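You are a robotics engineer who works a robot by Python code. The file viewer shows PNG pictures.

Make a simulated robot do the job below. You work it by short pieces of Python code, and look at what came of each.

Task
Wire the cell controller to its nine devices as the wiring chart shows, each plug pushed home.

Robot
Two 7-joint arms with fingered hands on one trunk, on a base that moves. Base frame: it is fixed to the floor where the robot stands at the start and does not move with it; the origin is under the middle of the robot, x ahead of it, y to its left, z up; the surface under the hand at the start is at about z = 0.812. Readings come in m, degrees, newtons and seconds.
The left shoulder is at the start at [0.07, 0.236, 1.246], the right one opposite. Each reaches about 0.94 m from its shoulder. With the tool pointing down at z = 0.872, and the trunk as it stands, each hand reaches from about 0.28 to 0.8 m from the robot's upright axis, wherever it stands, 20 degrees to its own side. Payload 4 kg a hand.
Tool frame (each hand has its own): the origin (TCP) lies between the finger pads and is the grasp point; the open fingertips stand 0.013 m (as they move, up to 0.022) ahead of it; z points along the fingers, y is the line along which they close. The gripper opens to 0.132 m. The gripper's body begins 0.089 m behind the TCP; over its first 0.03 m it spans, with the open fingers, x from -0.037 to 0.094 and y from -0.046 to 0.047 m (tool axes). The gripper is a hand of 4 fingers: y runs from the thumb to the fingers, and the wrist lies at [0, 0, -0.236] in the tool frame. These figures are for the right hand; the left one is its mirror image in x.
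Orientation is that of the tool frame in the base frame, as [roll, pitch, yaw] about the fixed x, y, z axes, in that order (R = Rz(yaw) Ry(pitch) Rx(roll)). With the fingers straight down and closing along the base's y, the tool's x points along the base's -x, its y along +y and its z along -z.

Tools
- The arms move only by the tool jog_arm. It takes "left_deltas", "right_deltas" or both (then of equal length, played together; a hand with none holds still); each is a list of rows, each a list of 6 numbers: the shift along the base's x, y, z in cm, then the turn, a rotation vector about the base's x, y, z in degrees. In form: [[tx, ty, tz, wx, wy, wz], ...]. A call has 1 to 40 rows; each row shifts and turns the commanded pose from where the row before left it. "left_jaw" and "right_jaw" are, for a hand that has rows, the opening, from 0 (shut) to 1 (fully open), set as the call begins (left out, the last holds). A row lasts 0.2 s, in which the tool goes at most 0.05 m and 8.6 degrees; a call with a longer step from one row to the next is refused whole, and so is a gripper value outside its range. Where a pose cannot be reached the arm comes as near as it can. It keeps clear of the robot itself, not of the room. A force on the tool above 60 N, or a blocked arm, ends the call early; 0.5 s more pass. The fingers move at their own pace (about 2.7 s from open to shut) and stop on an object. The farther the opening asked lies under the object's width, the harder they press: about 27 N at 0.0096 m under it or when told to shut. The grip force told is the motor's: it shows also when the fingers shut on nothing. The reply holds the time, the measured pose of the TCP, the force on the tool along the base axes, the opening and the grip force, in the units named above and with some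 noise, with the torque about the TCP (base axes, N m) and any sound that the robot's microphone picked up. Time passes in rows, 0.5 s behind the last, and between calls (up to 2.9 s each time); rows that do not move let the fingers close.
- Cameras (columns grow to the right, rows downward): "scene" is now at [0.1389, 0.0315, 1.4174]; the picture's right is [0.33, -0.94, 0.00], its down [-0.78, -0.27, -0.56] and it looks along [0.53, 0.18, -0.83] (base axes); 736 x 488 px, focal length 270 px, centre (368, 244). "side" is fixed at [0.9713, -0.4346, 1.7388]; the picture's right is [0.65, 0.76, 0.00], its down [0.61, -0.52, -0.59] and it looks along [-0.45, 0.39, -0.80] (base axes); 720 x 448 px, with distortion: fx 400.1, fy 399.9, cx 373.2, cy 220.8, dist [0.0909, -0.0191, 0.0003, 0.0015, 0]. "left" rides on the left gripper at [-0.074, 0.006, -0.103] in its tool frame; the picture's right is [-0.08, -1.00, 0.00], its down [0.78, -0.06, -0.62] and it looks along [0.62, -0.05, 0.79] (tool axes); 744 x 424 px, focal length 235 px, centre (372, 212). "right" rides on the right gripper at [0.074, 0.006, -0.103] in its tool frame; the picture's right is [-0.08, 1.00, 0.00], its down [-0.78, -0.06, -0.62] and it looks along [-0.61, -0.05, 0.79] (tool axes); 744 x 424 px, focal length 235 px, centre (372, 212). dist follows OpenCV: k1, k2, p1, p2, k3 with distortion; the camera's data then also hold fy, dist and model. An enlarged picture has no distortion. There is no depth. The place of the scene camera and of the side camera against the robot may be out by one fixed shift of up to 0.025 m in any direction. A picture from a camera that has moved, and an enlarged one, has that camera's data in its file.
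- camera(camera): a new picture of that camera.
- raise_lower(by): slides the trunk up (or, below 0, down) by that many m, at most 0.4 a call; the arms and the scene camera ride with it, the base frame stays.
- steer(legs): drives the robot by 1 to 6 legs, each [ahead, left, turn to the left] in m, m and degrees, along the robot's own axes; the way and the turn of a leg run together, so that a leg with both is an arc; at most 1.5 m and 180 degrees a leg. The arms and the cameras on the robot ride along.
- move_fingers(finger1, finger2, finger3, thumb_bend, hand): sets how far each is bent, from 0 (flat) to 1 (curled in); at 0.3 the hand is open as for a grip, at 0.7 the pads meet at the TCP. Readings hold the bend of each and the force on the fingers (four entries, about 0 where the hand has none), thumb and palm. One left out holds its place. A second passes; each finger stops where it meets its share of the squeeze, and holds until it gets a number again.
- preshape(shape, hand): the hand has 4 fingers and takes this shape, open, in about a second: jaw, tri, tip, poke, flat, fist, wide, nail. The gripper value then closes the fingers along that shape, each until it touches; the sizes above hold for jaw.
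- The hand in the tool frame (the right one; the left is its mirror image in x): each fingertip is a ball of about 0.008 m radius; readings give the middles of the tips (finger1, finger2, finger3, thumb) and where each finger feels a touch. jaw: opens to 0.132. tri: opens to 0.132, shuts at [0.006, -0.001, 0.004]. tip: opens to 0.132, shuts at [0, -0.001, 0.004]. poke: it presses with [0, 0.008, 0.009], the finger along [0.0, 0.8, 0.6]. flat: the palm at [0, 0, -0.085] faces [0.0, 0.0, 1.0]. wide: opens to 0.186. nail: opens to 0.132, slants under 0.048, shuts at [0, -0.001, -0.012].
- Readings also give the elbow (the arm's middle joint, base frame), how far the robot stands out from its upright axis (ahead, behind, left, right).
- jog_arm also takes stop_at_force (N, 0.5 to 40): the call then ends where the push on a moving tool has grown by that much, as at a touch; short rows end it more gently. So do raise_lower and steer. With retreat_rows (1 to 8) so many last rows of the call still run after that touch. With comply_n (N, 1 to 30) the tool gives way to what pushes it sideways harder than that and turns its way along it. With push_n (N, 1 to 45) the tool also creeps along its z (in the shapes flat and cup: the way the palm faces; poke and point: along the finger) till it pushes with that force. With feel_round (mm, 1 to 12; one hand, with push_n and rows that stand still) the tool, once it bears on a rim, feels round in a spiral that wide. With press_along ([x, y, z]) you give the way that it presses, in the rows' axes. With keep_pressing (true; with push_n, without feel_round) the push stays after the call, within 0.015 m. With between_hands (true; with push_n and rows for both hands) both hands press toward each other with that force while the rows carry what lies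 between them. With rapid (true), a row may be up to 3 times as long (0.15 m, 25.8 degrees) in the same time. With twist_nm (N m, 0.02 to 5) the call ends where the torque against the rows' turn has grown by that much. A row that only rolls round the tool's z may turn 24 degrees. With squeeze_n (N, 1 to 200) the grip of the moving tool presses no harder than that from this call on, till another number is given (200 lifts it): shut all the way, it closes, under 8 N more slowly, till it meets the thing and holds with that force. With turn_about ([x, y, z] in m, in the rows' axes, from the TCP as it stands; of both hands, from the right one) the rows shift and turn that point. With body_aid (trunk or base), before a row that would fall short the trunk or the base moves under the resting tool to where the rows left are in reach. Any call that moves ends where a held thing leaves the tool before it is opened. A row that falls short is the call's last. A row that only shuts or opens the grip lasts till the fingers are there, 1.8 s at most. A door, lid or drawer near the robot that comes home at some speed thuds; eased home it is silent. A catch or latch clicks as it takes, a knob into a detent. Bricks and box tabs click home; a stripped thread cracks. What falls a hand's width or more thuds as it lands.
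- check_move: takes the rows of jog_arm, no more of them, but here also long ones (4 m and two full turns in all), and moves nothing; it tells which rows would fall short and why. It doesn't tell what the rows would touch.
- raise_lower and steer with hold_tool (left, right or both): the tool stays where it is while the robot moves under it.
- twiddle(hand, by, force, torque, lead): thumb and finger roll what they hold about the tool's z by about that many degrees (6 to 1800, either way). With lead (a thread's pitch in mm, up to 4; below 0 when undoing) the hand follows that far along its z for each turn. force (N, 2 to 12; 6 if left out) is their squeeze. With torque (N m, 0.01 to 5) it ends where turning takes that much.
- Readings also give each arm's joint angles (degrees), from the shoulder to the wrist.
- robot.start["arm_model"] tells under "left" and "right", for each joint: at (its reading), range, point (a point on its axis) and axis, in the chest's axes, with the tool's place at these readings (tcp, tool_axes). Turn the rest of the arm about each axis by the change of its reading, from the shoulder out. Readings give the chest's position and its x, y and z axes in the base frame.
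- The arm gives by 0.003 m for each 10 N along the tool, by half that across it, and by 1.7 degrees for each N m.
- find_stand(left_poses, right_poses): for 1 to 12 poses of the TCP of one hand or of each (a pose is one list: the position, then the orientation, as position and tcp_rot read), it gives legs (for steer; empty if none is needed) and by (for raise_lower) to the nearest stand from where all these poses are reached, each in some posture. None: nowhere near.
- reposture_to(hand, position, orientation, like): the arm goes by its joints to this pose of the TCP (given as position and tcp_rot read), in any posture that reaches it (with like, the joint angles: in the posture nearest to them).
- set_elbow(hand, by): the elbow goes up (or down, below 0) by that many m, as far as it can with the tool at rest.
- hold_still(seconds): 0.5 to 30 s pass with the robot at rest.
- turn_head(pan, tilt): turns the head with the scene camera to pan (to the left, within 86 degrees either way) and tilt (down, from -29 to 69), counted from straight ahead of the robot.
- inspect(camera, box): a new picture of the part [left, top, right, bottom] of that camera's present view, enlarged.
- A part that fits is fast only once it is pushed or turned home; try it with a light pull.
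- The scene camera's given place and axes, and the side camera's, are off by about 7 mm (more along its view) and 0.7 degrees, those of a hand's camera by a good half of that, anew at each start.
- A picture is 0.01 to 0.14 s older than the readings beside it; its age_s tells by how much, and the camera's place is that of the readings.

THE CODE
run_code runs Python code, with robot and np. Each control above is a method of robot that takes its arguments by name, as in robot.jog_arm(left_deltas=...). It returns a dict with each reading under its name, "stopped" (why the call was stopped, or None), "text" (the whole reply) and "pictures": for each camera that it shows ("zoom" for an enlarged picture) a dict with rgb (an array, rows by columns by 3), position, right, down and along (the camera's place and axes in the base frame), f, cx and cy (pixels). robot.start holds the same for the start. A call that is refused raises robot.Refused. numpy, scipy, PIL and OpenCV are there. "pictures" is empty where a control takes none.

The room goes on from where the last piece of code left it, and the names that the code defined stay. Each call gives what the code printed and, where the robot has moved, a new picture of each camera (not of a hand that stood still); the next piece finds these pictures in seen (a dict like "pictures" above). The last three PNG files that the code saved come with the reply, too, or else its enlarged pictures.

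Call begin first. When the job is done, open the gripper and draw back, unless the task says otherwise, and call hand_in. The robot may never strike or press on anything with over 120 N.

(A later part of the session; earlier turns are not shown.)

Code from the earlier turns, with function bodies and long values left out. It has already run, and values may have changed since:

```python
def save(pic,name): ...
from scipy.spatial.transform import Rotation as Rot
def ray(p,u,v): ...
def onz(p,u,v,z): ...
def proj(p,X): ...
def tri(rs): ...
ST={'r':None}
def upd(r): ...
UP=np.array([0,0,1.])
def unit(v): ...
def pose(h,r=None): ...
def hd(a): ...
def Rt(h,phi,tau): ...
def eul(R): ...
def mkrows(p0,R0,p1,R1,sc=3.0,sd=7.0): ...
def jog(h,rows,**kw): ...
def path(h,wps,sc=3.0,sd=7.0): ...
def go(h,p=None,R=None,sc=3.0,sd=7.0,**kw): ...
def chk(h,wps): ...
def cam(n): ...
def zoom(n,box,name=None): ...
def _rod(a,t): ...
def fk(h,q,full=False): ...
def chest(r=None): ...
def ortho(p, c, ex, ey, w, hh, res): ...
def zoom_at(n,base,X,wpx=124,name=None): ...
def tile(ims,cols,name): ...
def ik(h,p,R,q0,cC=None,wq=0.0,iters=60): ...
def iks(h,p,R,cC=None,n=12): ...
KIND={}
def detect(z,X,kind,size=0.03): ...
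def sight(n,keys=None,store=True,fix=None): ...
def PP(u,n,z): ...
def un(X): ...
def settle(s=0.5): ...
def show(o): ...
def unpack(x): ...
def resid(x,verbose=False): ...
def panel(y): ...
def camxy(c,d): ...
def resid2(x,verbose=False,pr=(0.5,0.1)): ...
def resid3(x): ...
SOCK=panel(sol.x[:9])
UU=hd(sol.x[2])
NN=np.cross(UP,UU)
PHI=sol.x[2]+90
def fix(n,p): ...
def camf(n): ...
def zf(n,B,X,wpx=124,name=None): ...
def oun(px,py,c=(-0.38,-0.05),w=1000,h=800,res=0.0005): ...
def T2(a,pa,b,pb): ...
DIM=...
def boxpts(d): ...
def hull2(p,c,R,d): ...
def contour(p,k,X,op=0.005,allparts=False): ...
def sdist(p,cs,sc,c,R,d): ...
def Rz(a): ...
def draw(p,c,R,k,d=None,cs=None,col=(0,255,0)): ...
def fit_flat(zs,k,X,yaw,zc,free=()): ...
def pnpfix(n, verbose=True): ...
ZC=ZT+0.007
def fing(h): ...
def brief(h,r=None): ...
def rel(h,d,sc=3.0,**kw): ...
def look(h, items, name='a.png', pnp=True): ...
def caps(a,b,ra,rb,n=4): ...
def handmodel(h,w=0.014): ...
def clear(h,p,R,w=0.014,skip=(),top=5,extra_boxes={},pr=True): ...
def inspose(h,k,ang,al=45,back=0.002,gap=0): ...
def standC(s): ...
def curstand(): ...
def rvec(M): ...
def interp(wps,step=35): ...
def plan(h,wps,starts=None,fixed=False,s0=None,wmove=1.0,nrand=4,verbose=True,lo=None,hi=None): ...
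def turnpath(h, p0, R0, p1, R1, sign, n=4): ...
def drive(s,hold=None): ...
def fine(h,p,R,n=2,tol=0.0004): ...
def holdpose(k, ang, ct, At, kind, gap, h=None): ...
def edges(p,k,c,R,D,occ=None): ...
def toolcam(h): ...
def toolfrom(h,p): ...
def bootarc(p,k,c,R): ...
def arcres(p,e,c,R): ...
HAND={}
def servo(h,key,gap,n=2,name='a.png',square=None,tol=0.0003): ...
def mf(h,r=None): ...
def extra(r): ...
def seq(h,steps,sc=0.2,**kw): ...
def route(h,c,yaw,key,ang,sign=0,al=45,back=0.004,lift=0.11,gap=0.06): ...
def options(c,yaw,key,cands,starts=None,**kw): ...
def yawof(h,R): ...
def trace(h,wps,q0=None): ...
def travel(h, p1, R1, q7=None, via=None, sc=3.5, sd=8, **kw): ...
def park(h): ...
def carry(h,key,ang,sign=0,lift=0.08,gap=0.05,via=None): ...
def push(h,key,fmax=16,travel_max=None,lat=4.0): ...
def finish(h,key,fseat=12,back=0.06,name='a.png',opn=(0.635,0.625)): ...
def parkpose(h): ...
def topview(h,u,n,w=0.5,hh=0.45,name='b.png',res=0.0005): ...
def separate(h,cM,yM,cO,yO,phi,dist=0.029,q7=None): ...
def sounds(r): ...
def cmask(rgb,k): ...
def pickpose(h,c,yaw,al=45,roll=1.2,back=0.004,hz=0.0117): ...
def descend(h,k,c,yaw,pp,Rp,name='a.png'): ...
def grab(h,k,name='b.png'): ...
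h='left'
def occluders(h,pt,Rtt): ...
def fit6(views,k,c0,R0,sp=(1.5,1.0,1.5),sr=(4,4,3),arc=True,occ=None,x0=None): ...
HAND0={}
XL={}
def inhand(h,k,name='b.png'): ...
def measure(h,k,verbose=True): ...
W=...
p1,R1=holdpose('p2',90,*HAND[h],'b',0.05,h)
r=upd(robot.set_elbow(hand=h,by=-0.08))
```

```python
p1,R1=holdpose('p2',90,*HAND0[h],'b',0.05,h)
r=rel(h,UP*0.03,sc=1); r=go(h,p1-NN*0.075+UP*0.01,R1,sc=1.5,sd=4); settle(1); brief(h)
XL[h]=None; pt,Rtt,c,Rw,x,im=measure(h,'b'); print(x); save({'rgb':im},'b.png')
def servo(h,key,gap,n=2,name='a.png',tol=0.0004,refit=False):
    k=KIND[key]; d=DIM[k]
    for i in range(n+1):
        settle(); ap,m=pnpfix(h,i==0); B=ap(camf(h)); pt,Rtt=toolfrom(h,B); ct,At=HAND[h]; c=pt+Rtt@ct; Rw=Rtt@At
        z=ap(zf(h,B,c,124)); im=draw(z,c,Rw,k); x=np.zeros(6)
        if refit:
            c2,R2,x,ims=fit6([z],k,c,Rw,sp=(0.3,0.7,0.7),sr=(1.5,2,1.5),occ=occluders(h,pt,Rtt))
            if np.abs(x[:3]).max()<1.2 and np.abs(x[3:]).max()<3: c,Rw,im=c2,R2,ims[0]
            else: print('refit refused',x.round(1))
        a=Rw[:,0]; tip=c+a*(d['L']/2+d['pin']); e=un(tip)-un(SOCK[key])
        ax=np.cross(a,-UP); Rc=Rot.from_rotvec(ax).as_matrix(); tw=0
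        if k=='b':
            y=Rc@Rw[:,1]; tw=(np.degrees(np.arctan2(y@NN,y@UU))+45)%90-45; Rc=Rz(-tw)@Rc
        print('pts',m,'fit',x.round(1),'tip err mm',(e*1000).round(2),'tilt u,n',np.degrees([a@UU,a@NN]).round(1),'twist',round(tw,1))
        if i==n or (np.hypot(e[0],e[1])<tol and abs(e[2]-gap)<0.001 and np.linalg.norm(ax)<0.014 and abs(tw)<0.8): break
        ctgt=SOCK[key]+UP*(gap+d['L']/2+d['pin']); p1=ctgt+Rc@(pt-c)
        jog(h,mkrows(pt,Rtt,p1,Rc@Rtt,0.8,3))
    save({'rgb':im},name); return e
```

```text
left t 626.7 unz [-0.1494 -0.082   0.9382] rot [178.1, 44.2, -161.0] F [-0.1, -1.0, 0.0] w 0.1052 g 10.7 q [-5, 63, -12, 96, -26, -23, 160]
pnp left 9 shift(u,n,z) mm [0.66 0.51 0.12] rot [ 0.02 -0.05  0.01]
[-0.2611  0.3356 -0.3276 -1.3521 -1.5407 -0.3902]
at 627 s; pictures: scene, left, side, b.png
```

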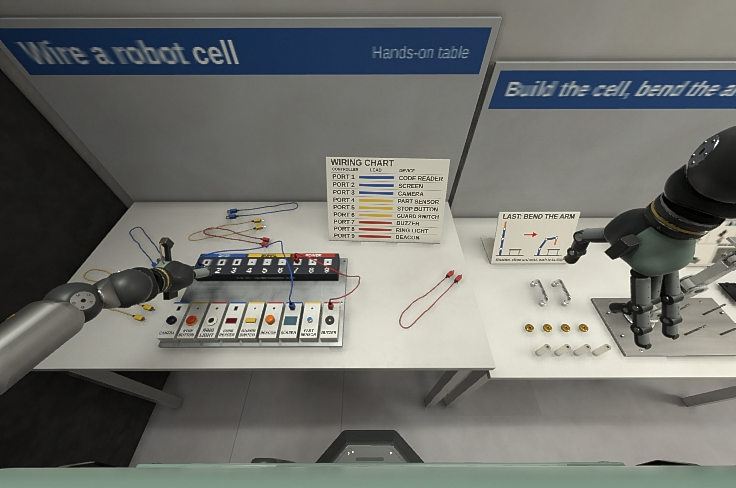

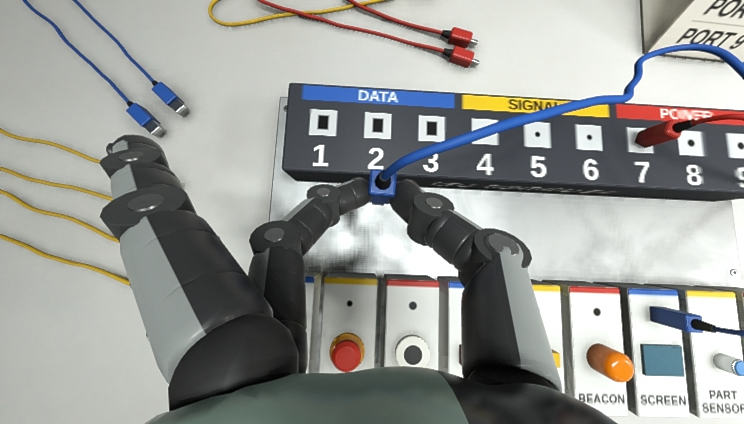

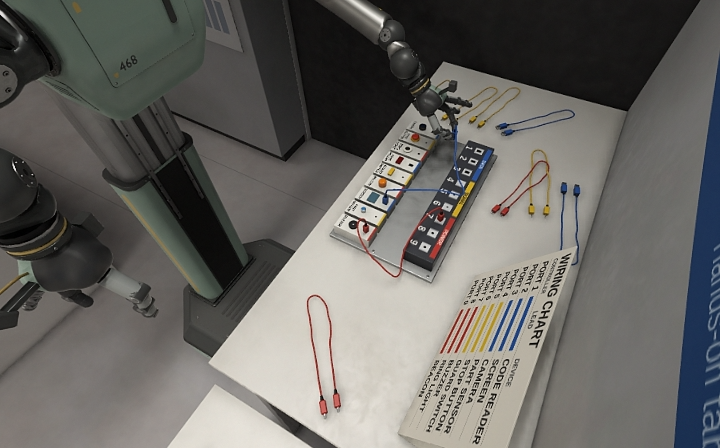

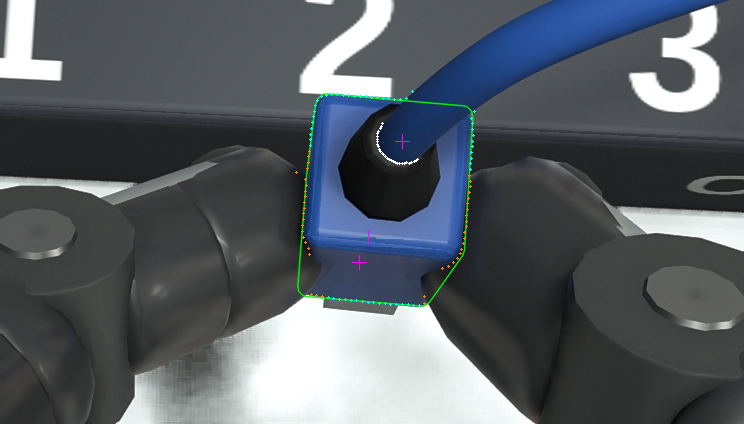

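```python
p1,R1=holdpose('p2',90,*HAND[h],'b',0.035,h); r=go(h,p1+UP*0.015,R1,sc=1.5,sd=4)
e=servo(h,'p2',0.014,n=1); e=servo(h,'p2',0.004,n=3); clear(h,*pose(h)); brief(h)
if np.hypot(e[0],e[1])<0.0009:
    s=push(h,'p2'); print('snap',s)
    if s: finish(h,'p2',name='b.png')
```

```text
pnp left 3 shift(u,n,z) mm [ 0.24 -1.01  0.11] rot [-0.02  0.02  0.01]
pts 3 fit [0. 0. 0. 0. 0. 0.] tip err mm [ 0.7   0.52 36.88] tilt u,n [ 0.1 -0.2] twist -2.1
pts 3 fit [0. 0. 0. 0. 0. 0.] tip err mm [ 0.31 -0.15 14.12] tilt u,n [-0.   0.2] twist -0.1
pnp left 3 shift(u,n,z) mm [-1.35 -0.35 -0.68] rot [0.02 0.02 0.03]
pts 3 fit [0. 0. 0. 0. 0. 0.] tip err mm [ 0.25 -0.15 14.18] tilt u,n [-0.   0.2] twist -0.1
pts 3 fit [0. 0. 0. 0. 0. 0.] tip err mm [-0.66 -0.41  3.83] tilt u,n [-0.1  0.1] twist 0.4
pts 3 fit [0. 0. 0. 0. 0. 0.] tip err mm [0.53 0.63 3.36] tilt u,n [ 0.  -0.1] twist -0.2
pts 3 fit [0. 0. 0. 0. 0. 0.] tip err mm [ 0.22 -0.33  4.15] tilt u,n [-0.  -0.2] twist -0.2
clear: ctrl/ttip 24.4, ctrl/outer 25.2, ctrl/ftip 25.2, ctrl/fing 34.8, ctrl/thumb 35.3
left t 634.1 unz [-0.1499 -0.008   0.894 ] rot [178.8, 45.6, -158.7] F [0.1, -0.1, -0.9] w 0.1052 g 10.7 q [12, 50, -21, 77, -25, -22, 148]
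   >> heard: snap
2.0/1.5:(-0.0,0.1,-0.1) 4.0/3.1:(-0.1,0.1,-0.4) 6.0/6.7:(0.2,0.2,-0.2) 8.0/6.1:(0.1,-0.1,1.0) 10.0/8.6:(-0.3,-0.4,3.2) 11.4/9.1:(0.2,-0.5,3.8) 12.8/10.7:(0.4,-0.7,3.2) 14.2/12.8:(0.0,-1.0,4.1) 15.6/13.7:(0.4,-1.3,5.8) 17.0/12.0:(0.5,-1.6,7.8) 18.4/12.5:(0.2,-1.2,8.1) 19.8/12.9:(0.3,-1.7,9.2) 21.2/13.4:(0.2,-1.9,11.0) 22.6/14.8:(0.2,-2.3,12.4) 24.0/17.7:(1.1,-1.4,8.9)
fingers w 0.1053 g 13.2 [[-0.0228, 0.1027, -0.0132], [0.0003, 0.0117, 0.0056], [0.0233, 0.1027, -0.0117], [0.0002, -0.0136, 0.0024]] [0.0, 0.68, 0.0, 0.67] [0.0, 13.0, 0.0, 0.1, 13.7, 0.0]
snap True
Fz 9.1 10.8 11.8 13.9 | 11.5 7.8 5.4 2.7 2.9 0.6 -1.6 | -0.8
[0.0, 0.0, 0.1, 0.1, 0.0, 0.1]
left t 672.4 unz [-0.1472 -0.059   0.968 ] rot [178.8, 45.6, -158.5] F [0.2, 0.6, -0.2] w 0.1148 g 0.1 q [-2, 59, -6, 97, -32, -27, 160]
pnp left 11 shift(u,n,z) mm [-0.2  -0.21  0.28] rot [ 0.06  0.01 -0.01]
pnp scene 13 shift(u,n,z) mm [ 0.41  0.27 -0.17] rot [ 0.02 -0.    0.  ]
at 672 s; pictures: scene, left, side, a.png, b.png
```

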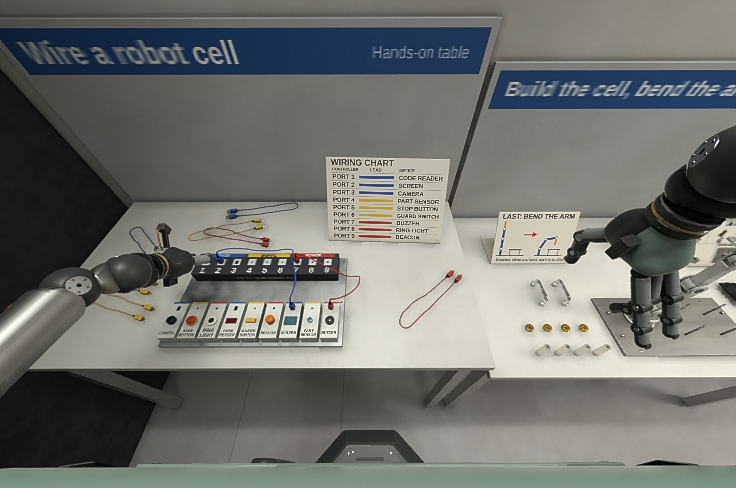

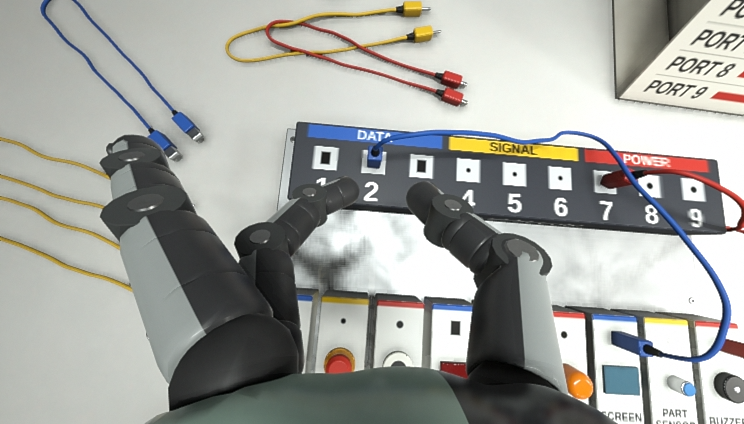

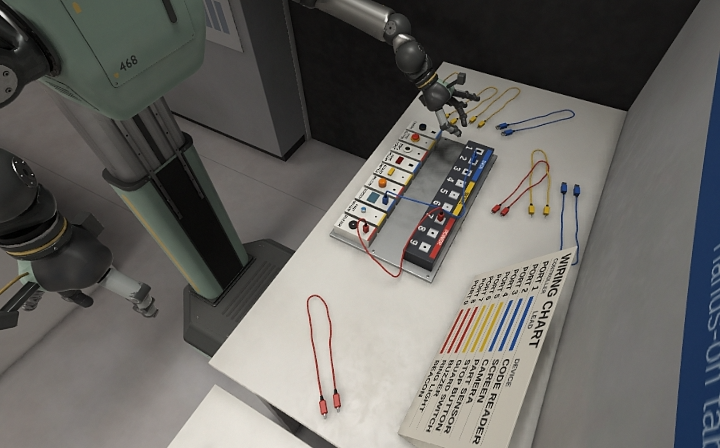

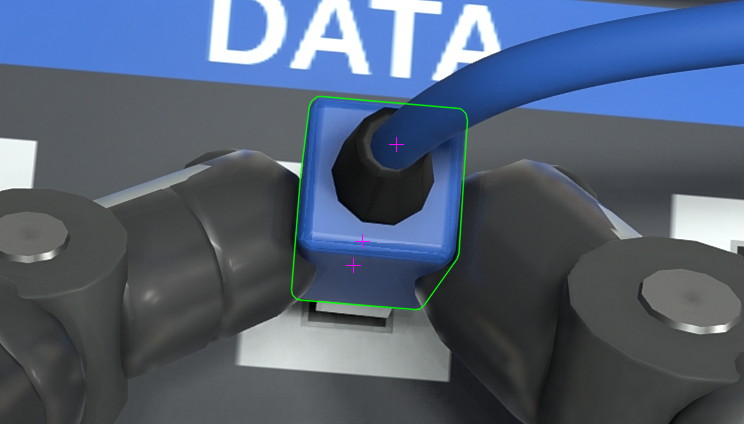

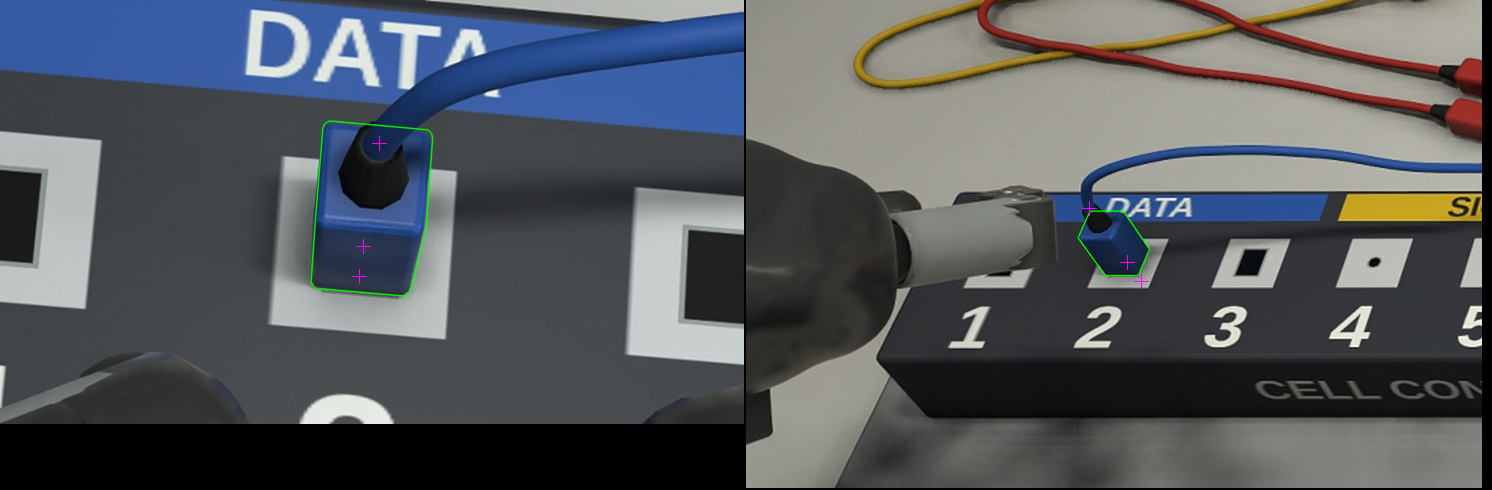

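```python
r=rel(h,UP*0.10); r=upd(robot.preshape(shape='tip',hand=h))
r=travel(h,PP(-0.15,-0.1,1.08),Rt(h,PHI-90+0,10),q7=100); brief(h)
r=travel(h,PP(-0.15,-0.1,1.08),Rt(h,PHI-90+200,0),q7=0); brief(h)
drive([0.1,-0.56,0,1.39],hold='left'); brief(h)
r=travel(h,PP(-0.22,0.12,1.08),Rt(h,PHI+20,38),q7=-100); settle(); brief(h)
ap,_=pnpfix(h); topview(h,-0.28,0.08,0.8,0.56,res=0.0007)
```

```text
left t 679.1 unz [-0.1489 -0.1002  1.081 ] rot [179.9, 10.4, 111.8] F [0.1, 1.0, -0.2] w 0.132 g 0.0 q [96, 59, -102, 65, -84, 16, 97]
left t 684.3 unz [-0.1493 -0.0997  1.0809] rot [-179.9, -0.1, -49.1] F [0.6, 0.4, -0.4] w 0.132 g 0.1 q [114, 54, -131, 77, -72, 18, -50]
stand [ 0.1015 -0.5606  0.1076  1.3973]
left t 690.2 unz [-0.1477 -0.1011  1.081 ] rot [-179.9, 0.1, -48.9] F [0.2, -0.1, 0.0] w 0.132 g 0.0 q [112, 48, -119, 118, -72, 7, -3]
left t 694.4 unz [-0.2208  0.1189  1.0778] rot [-180.0, 37.8, -138.8] F [0.1, 0.9, -0.2] w 0.132 g 0.0 q [106, 43, -124, 98, -54, -28, -109]
pnp left 3 shift(u,n,z) mm [ 0.83 -0.73  0.49] rot [-0.04  0.02  0.01]
at 694 s; pictures: scene, right, left, side, b.png
```

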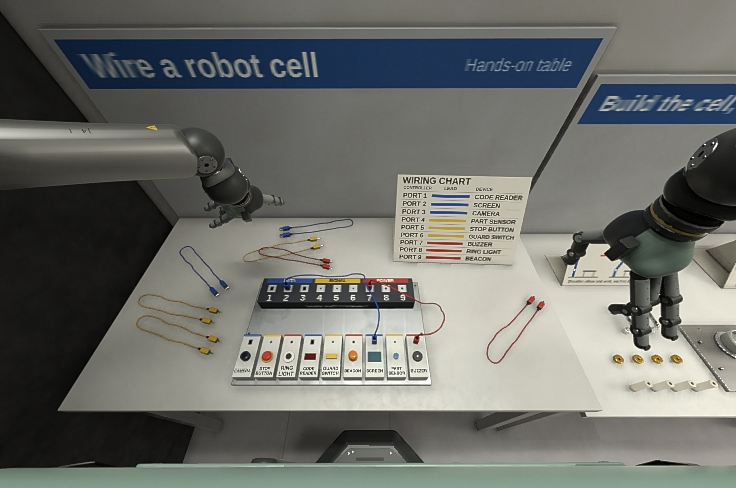

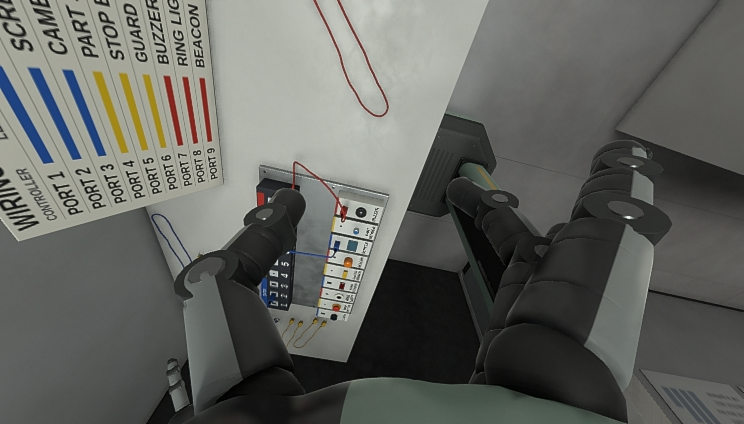

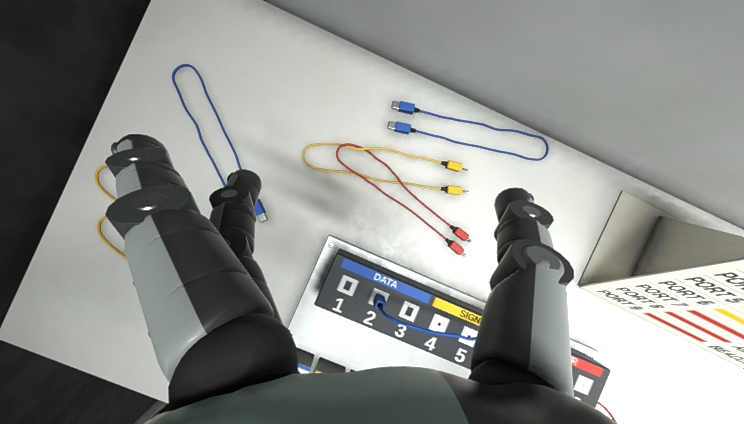

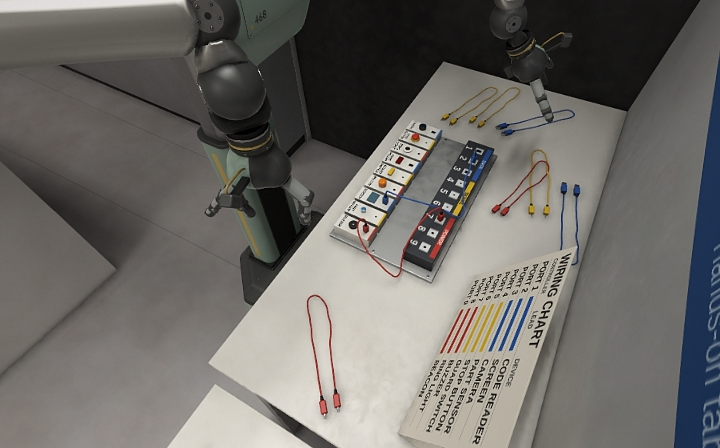

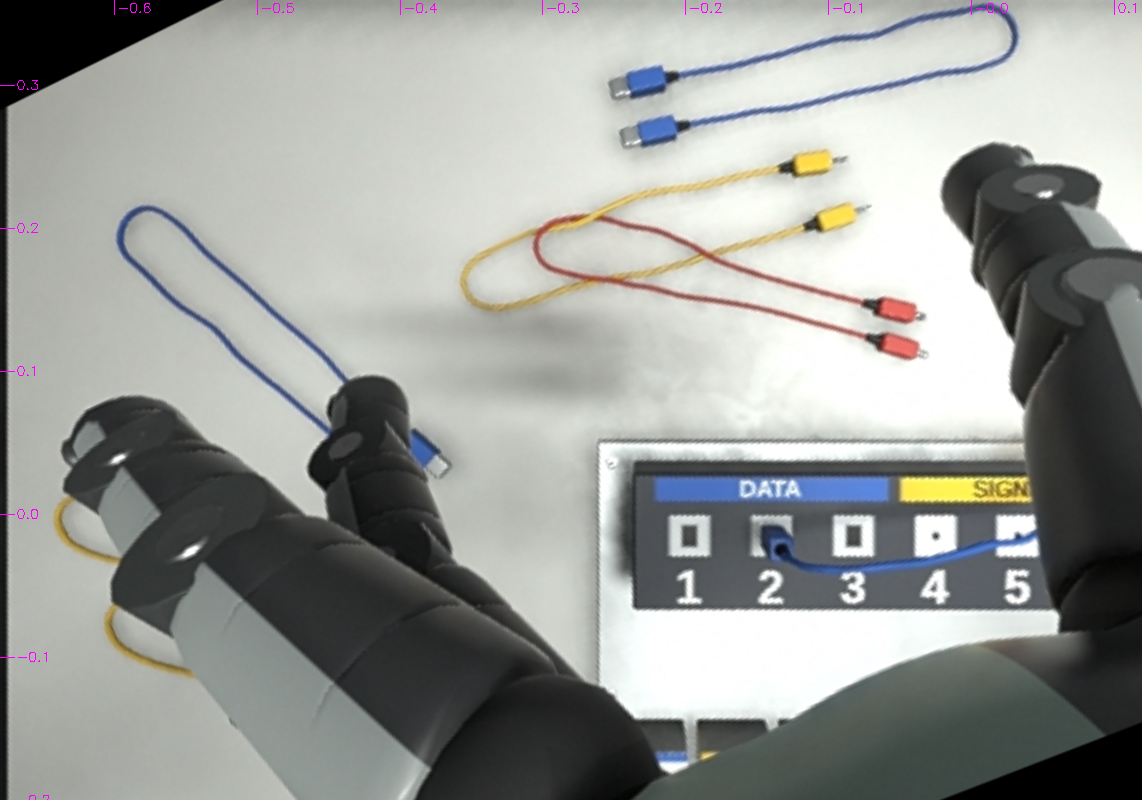

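```python
r=travel(h,PP(-0.39,0.03,0.98),Rt(h,PHI+30,35),q7=-100); settle(); brief(h)
(cA,yA),(cB,yB)=look(h,[('b',PP(-0.408,0.018,ZC),PHI-90-48),('b',PP(-0.385,0.04,ZC),PHI-90-48)])
mid=(cA+cB)/2
for ph in (yA+90,yA-90):
    print('sep',round((ph-PHI+90)%360)); plan(h,[(mid+UP*0.01,Rt(h,ph,0))],starts=[[80,30,-100,80,-50,10,q7] for q7 in(-90,0,90)])
pp,Rp=pickpose(h,cA,yA); print('pick'); plan(h,[(pp,Rp),(pp+UP*0.2,Rp)],starts=[[80,30,-100,80,-50,10,q7] for q7 in(-90,0)])
pi_,Ri=inspose(h,'d1',180,back=0.004); print('ins'); plan(h,[(PP(-0.45,0.03,1.2),Ri),(pi_,Ri)],starts=[[80,30,-100,80,-50,10,q7] for q7 in(-90,0)]+[[42,14,-51,43,-49,-89,-103]]); clear(h,pi_,Ri,0.02)
```

```text
left t 697.0 unz [-0.3884  0.0292  0.9812] rot [179.9, 34.9, -128.3] F [-1.1, 0.6, -0.2] w 0.132 g 0.1 q [95, 66, -125, 99, -41, -33, -124]
b [-0.4081  0.0209  0.8073] yaw -110.1 panel 318.6 err 0.11
b [-0.3849  0.0473  0.8073] yaw -110.2 panel 318.5 err 0.15
sep 49
left cost 0.0 stand [ 0.11 -0.51 -4.38  1.41] margin 29 q0 [62, 50, -100, 46, -55, 8, 142] qN [62, 50, -100, 46, -55, 8, 142]
left cost 1.0 stand [-0.25 -0.48 -1.58  1.34] margin 18 q0 [88, 23, -129, 88, -51, 0, -154] qN [88, 23, -129, 88, -51, 0, -154]
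sep 229
left cost 0.0 stand [ 0.09 -0.53 -2.28  1.39] margin 32 q0 [71, 45, -115, 47, -52, 14, -29] qN [71, 45, -115, 47, -52, 14, -29]
pick
left cost 0.5 stand [  0.    -0.49 -43.12   1.29] margin 27 q0 [2, 86, -96, 47, 29, 83, -61] qN [0, 115, -94, 72, 34, 88, -57]
ins
left cost 0.7 stand [ 0.28 -0.56  7.96  1.45] margin 23 q0 [65, 40, -31, 46, -56, -86, -145] qN [16, 37, -40, 83, -44, -92, -113]
left cost 1.4 stand [ 0.4  -0.51 -5.19  1.45] margin 19 q0 [101, 66, -119, 40, -65, -25, -112] qN [58, 64, -119, 86, -58, -48, -51]
clear: feat1/ftip 0.3, feat1/fing 5.6, dev1/ttip 7.9, dev1/ftip 8.3, dev2/outer 10.5
at 697 s; pictures: scene, left, side, a.png
```

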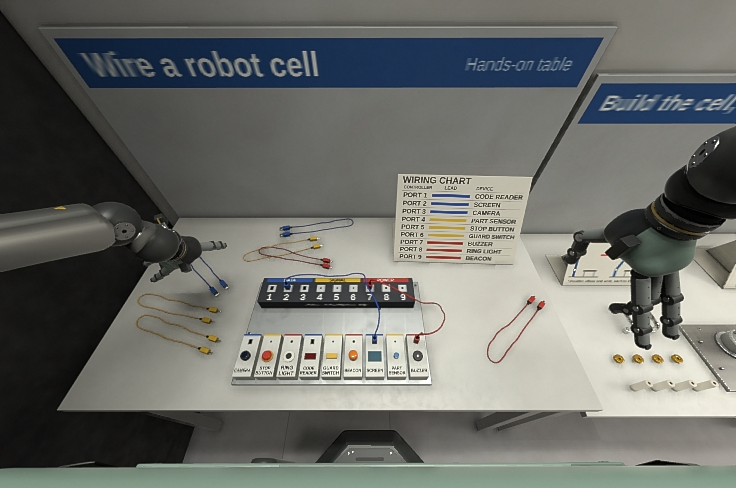

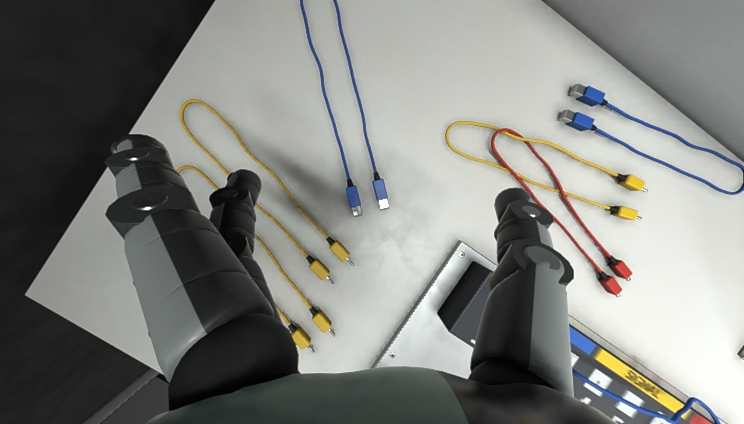

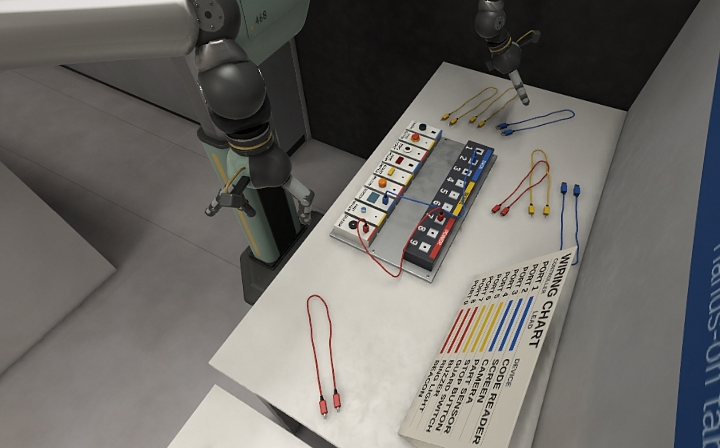

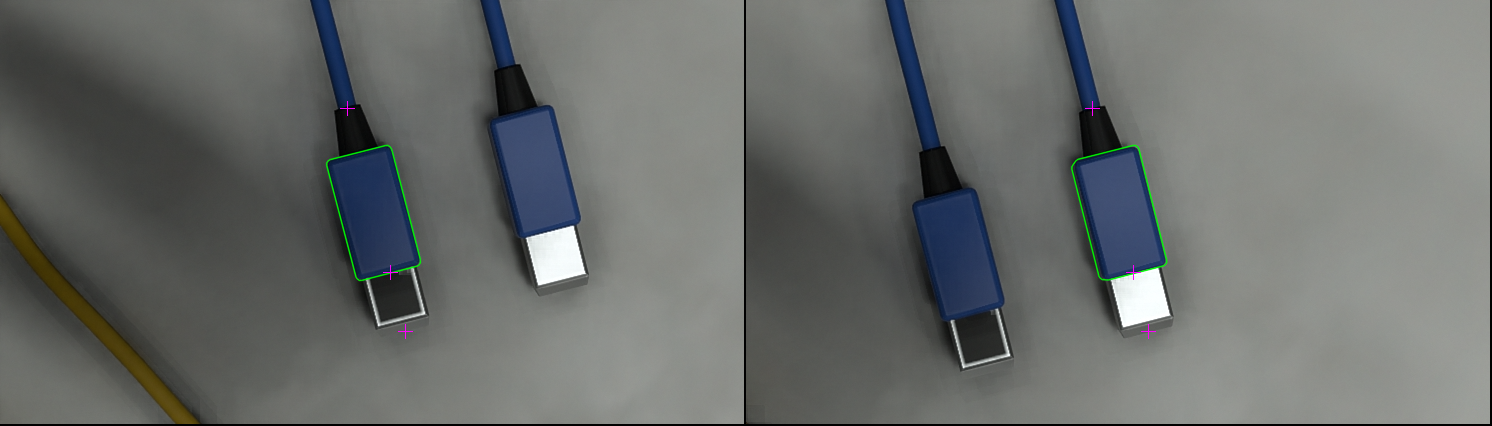

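```python
drive([0.06,-0.53,-2,1.38],hold='left')
separate(h,cB,yB,cA,yA,yA-90,dist=0.027,q7=-30)
r=travel(h,PP(-0.36,0.02,0.96),Rt(h,PHI+90,25),q7=-70,jaw=0.7); settle(); brief(h)
(cA,yA),(cB,yB)=look(h,[('b',cA,yA),('b',cB+np.cross(UP,hd(yB))*0.027,yB)])
```

```text
stand [ 0.06   -0.5322 -2.0444  1.3802]
clear: plate/outer 39.1, ctrl/outer 60.1, plate/fing 103.2
clear: plate/outer 23.0, ctrl/outer 42.3, plate/fing 86.6
left t 703.8 unz [-0.3957  0.0358  0.9274] rot [180.0, 0.0, -20.0] F [-1.0, 0.2, -0.7] w 0.0048 g 0.0 q [82, 56, -105, 70, -68, 3, -24]
   >> stopped in row 13 (left hand): the force on the tool changed by as much as was asked; the commanded pose now lies on the row's line, as far along as the tool got
touch z 0.8149
left t 716.8 unz [-0.3824  0.052   0.894 ] rot [-179.9, -0.1, -20.1] F [0.0, -0.5, 0.2] w 0.0059 g 0.1 q [78, 50, -104, 63, -65, 3, -25]
left t 719.5 unz [-0.3569  0.0201  0.9601] rot [179.8, 25.2, -68.7] F [-0.9, -0.1, 0.6] w 0.0905 g 0.1 q [94, 42, -124, 85, -77, -12, -43]
pnp left 1 shift(u,n,z) mm [0.6  0.46 0.45] rot [-0.02 -0.02  0.01]
b [-0.4091  0.0193  0.8073] yaw -110.2 panel 318.5 err 0.06
b [-0.368   0.0679  0.8073] yaw -105.6 panel 323.0 err 0.17
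at 720 s; pictures: scene, right, left, side, a.png
```

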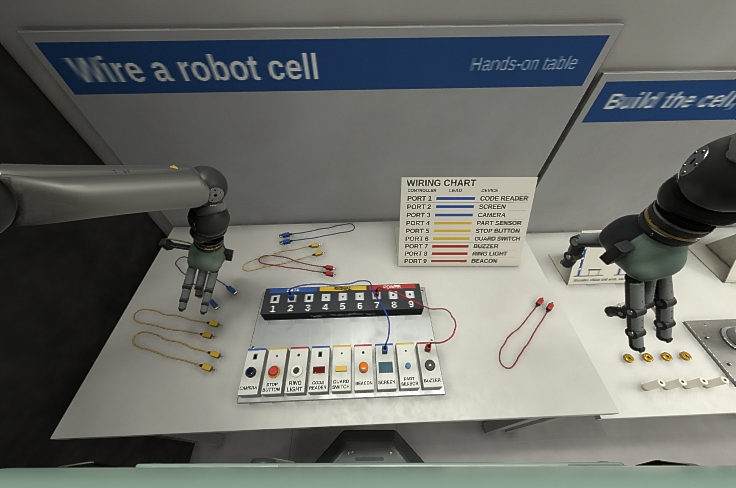

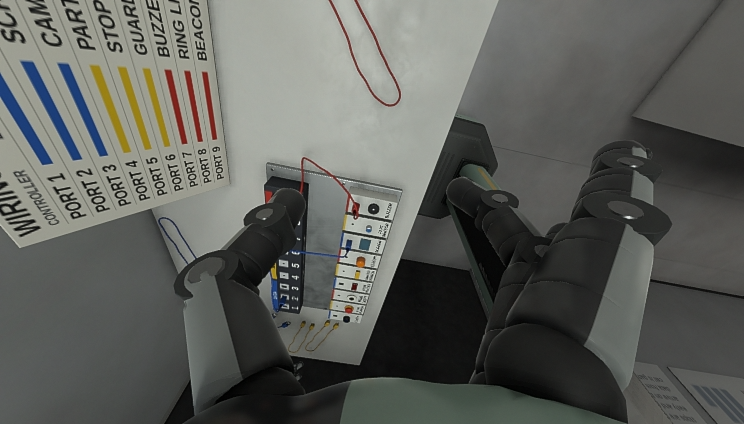

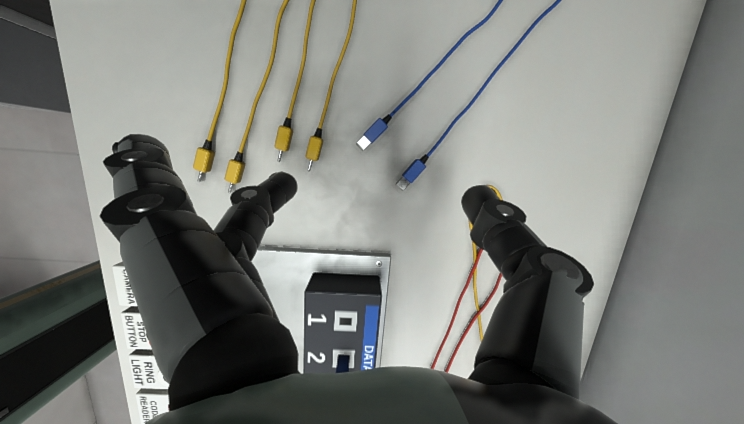

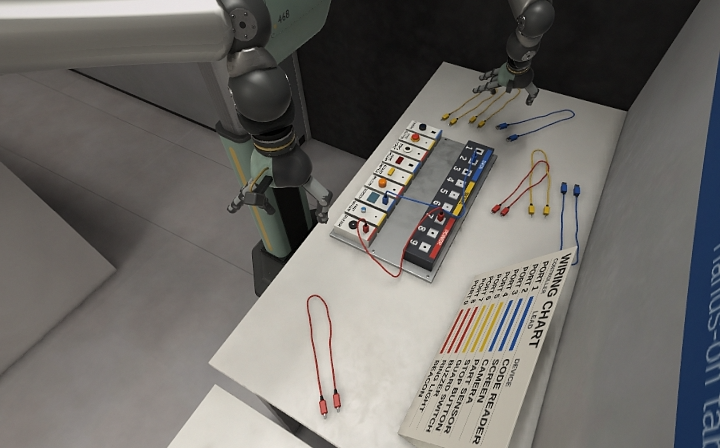

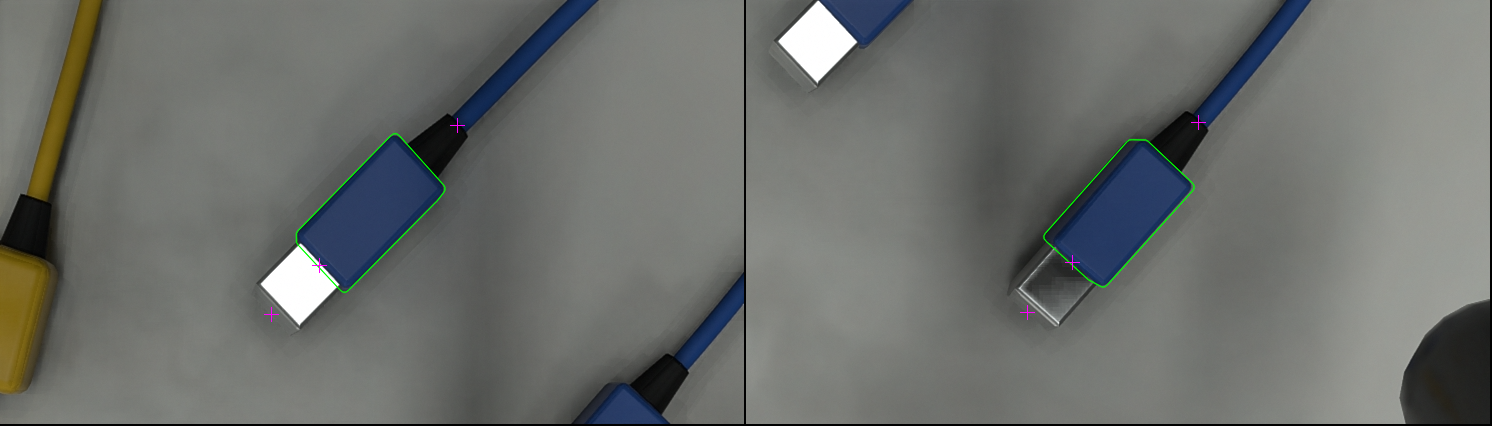

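```python
pp,Rp=pickpose(h,cA,yA)
r=travel(h,PP(-0.38,0.0,1.0),Rt(h,yA+180,0),q7=-80,jaw=0.18); brief(h)
drive([0.0,-0.50,-40,1.30],hold='left'); brief(h)
chk(h,[(pp+UP*0.12,Rp),(pp,Rp)])
r=travel(h,pp+UP*0.12,Rp); brief(h); print(un(np.array(r['left_elbow'])))
```

```text
left t 721.6 unz [-0.3817 -0.0011  1.0005] rot [180.0, 0.0, -110.3] F [-0.3, 0.3, 0.6] w 0.0245 g 0.1 q [103, 62, -122, 89, -70, 7, -103]
stand [ -0.0002  -0.4995 -39.505    1.3055]
left t 730.8 unz [-0.3843 -0.0035  1.0023] rot [-179.9, -0.2, -109.7] F [0.0, -0.2, -0.1] w 0.0238 g 0.1 q [80, 130, -86, 119, -84, 4, -103]
left hand would fall short: row 5 (row 5: joint 1 at its end (1 is at the shoulder); short by 0.04 m and 0.0 degrees; another posture of the arm reaches the last pose; with body_aid the robot looks for a place from which the rows are in reach)
left fingertips at the last pose, as now bent (base frame): [[0.325, 0.658, 0.805], [0.391, 0.605, 0.809], [0.313, 0.631, 0.841], [0.432, 0.593, 0.81]]
left t 734.9 unz [-0.4145  0.0228  0.9335] rot [178.0, -45.1, -108.6] F [0.3, 0.3, 0.2] w 0.0238 g 0.0 q [-23, 105, -57, 64, -30, 83, -107]
[-0.3767 -0.0464  1.3561]
at 735 s; pictures: scene, right, left, side
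```

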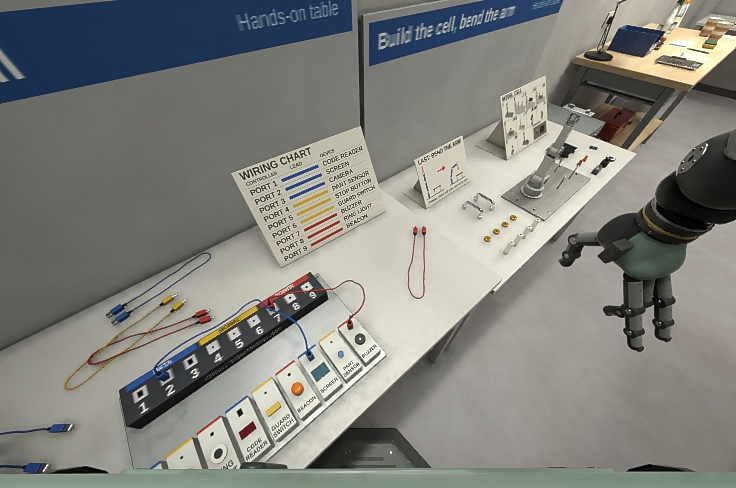

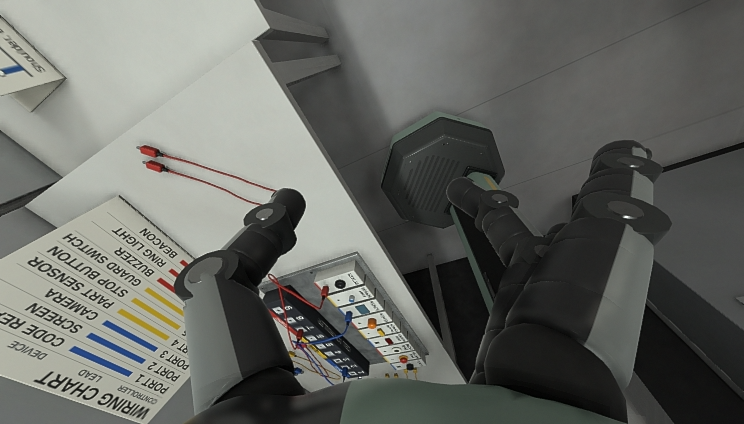

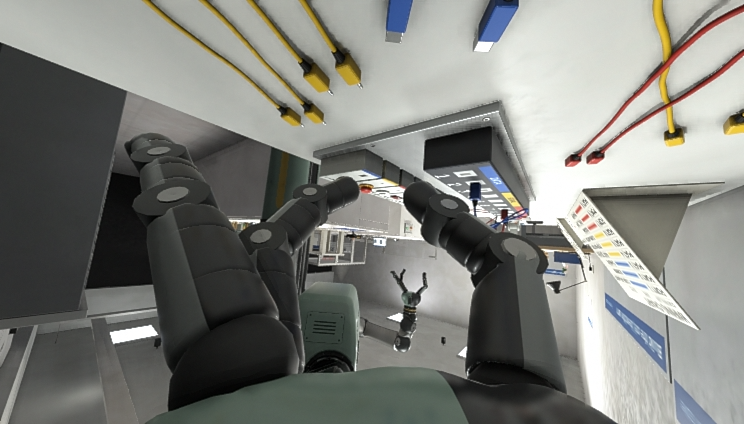

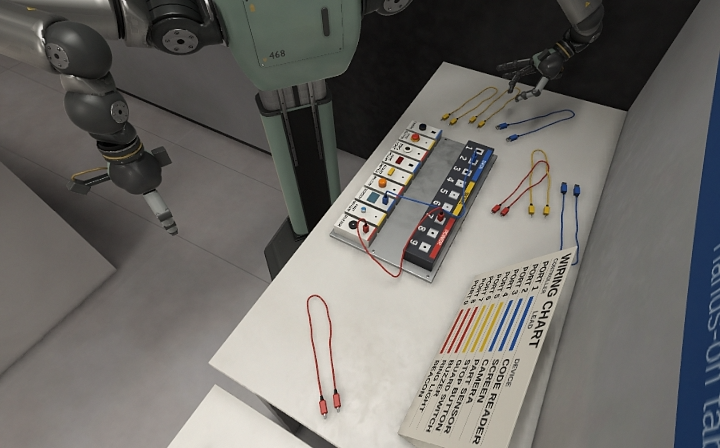

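```python
chk(h,[(pp,Rp)])
r=upd(robot.set_elbow(hand=h,by=-0.08)); extra(r); brief(h); print(un(np.array(r['left_elbow'])))
chk(h,[(pp,Rp)])
for o in iks(h,pp,Rp): print(o[0].round(0),round(o[1]),un(o[2]))
```

```text
every row is in reach
left fingertips at the last pose, as now bent (base frame): [[0.326, 0.659, 0.807], [0.392, 0.606, 0.811], [0.313, 0.632, 0.842], [0.432, 0.594, 0.812]]
left t 737.9 unz [-0.4148  0.0234  0.933 ] rot [178.1, -45.0, -108.7] F [0.6, 0.0, 0.5] w 0.0238 g 0.0 q [-19, 106, -63, 67, -15, 83, -95]
[-0.3754 -0.0547  1.3593]
every row is in reach
left fingertips at the last pose, as now bent (base frame): [[0.325, 0.658, 0.807], [0.391, 0.606, 0.811], [0.313, 0.631, 0.843], [0.431, 0.593, 0.813]]
[  13.   78. -105.   34.   47.   89.  -42.] 26 [-0.385  -0.0756  1.1997]
[  48.   78. -131.   40.  -37.   86. -116.] 16 [-0.3578 -0.0415  1.2204]
at 738 s; pictures: scene, side
```

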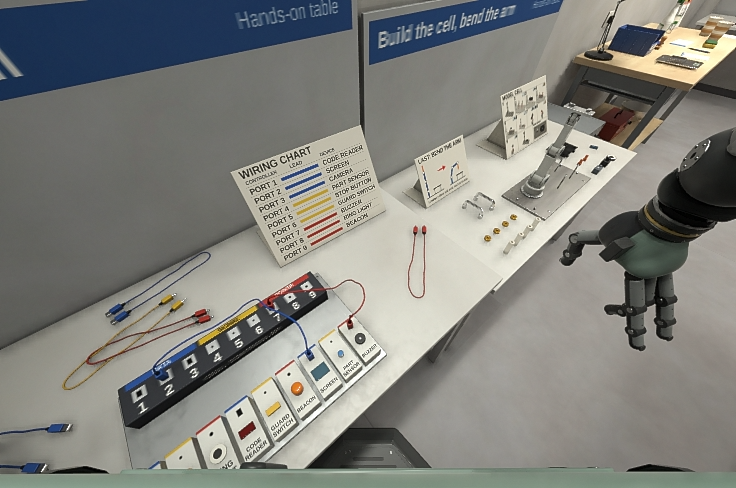

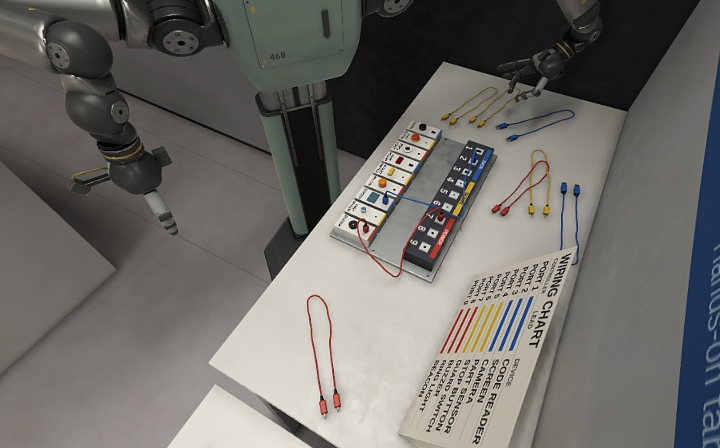

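```python
ok=descend(h,'b',cA,yA,pp,Rp); brief(h); print(ok)
if ok: grab(h,'b')
```

```text
>> left hand out of reach, approached as far as the arm can: row 8 (row 8: joint 1 at its end (1 is at the shoulder); short by 0.005 m and 0.0 degrees)
   >> left hand out of reach, approached as far as the arm can: row 1 (row 1: joint 1 at its end (1 is at the shoulder); short by 0.003 m and 0.0 degrees)
seen off [ 0.1  0.3  0.1  0.  -0.   1.5] lateral fix 1.2 height 31.2
   >> left hand out of reach, approached as far as the arm can: row 1 (row 1: joint 1 at its end (1 is at the shoulder); short by 0.003 m and 0.0 degrees)
touch dz mm 30.9
F [ 0.2 -0.   0.1] [0.1, 0.0, 0.0, 0.1, 0.1, 0.0] None
left t 744.8 unz [-0.4134  0.0207  0.8458] rot [178.5, -44.7, -109.2] F [0.5, 0.7, -0.2] w 0.0238 g 0.1 q [-64, 96, -22, 57, 0, 81, -84]
False
at 745 s; pictures: scene, left, side, a.png
```

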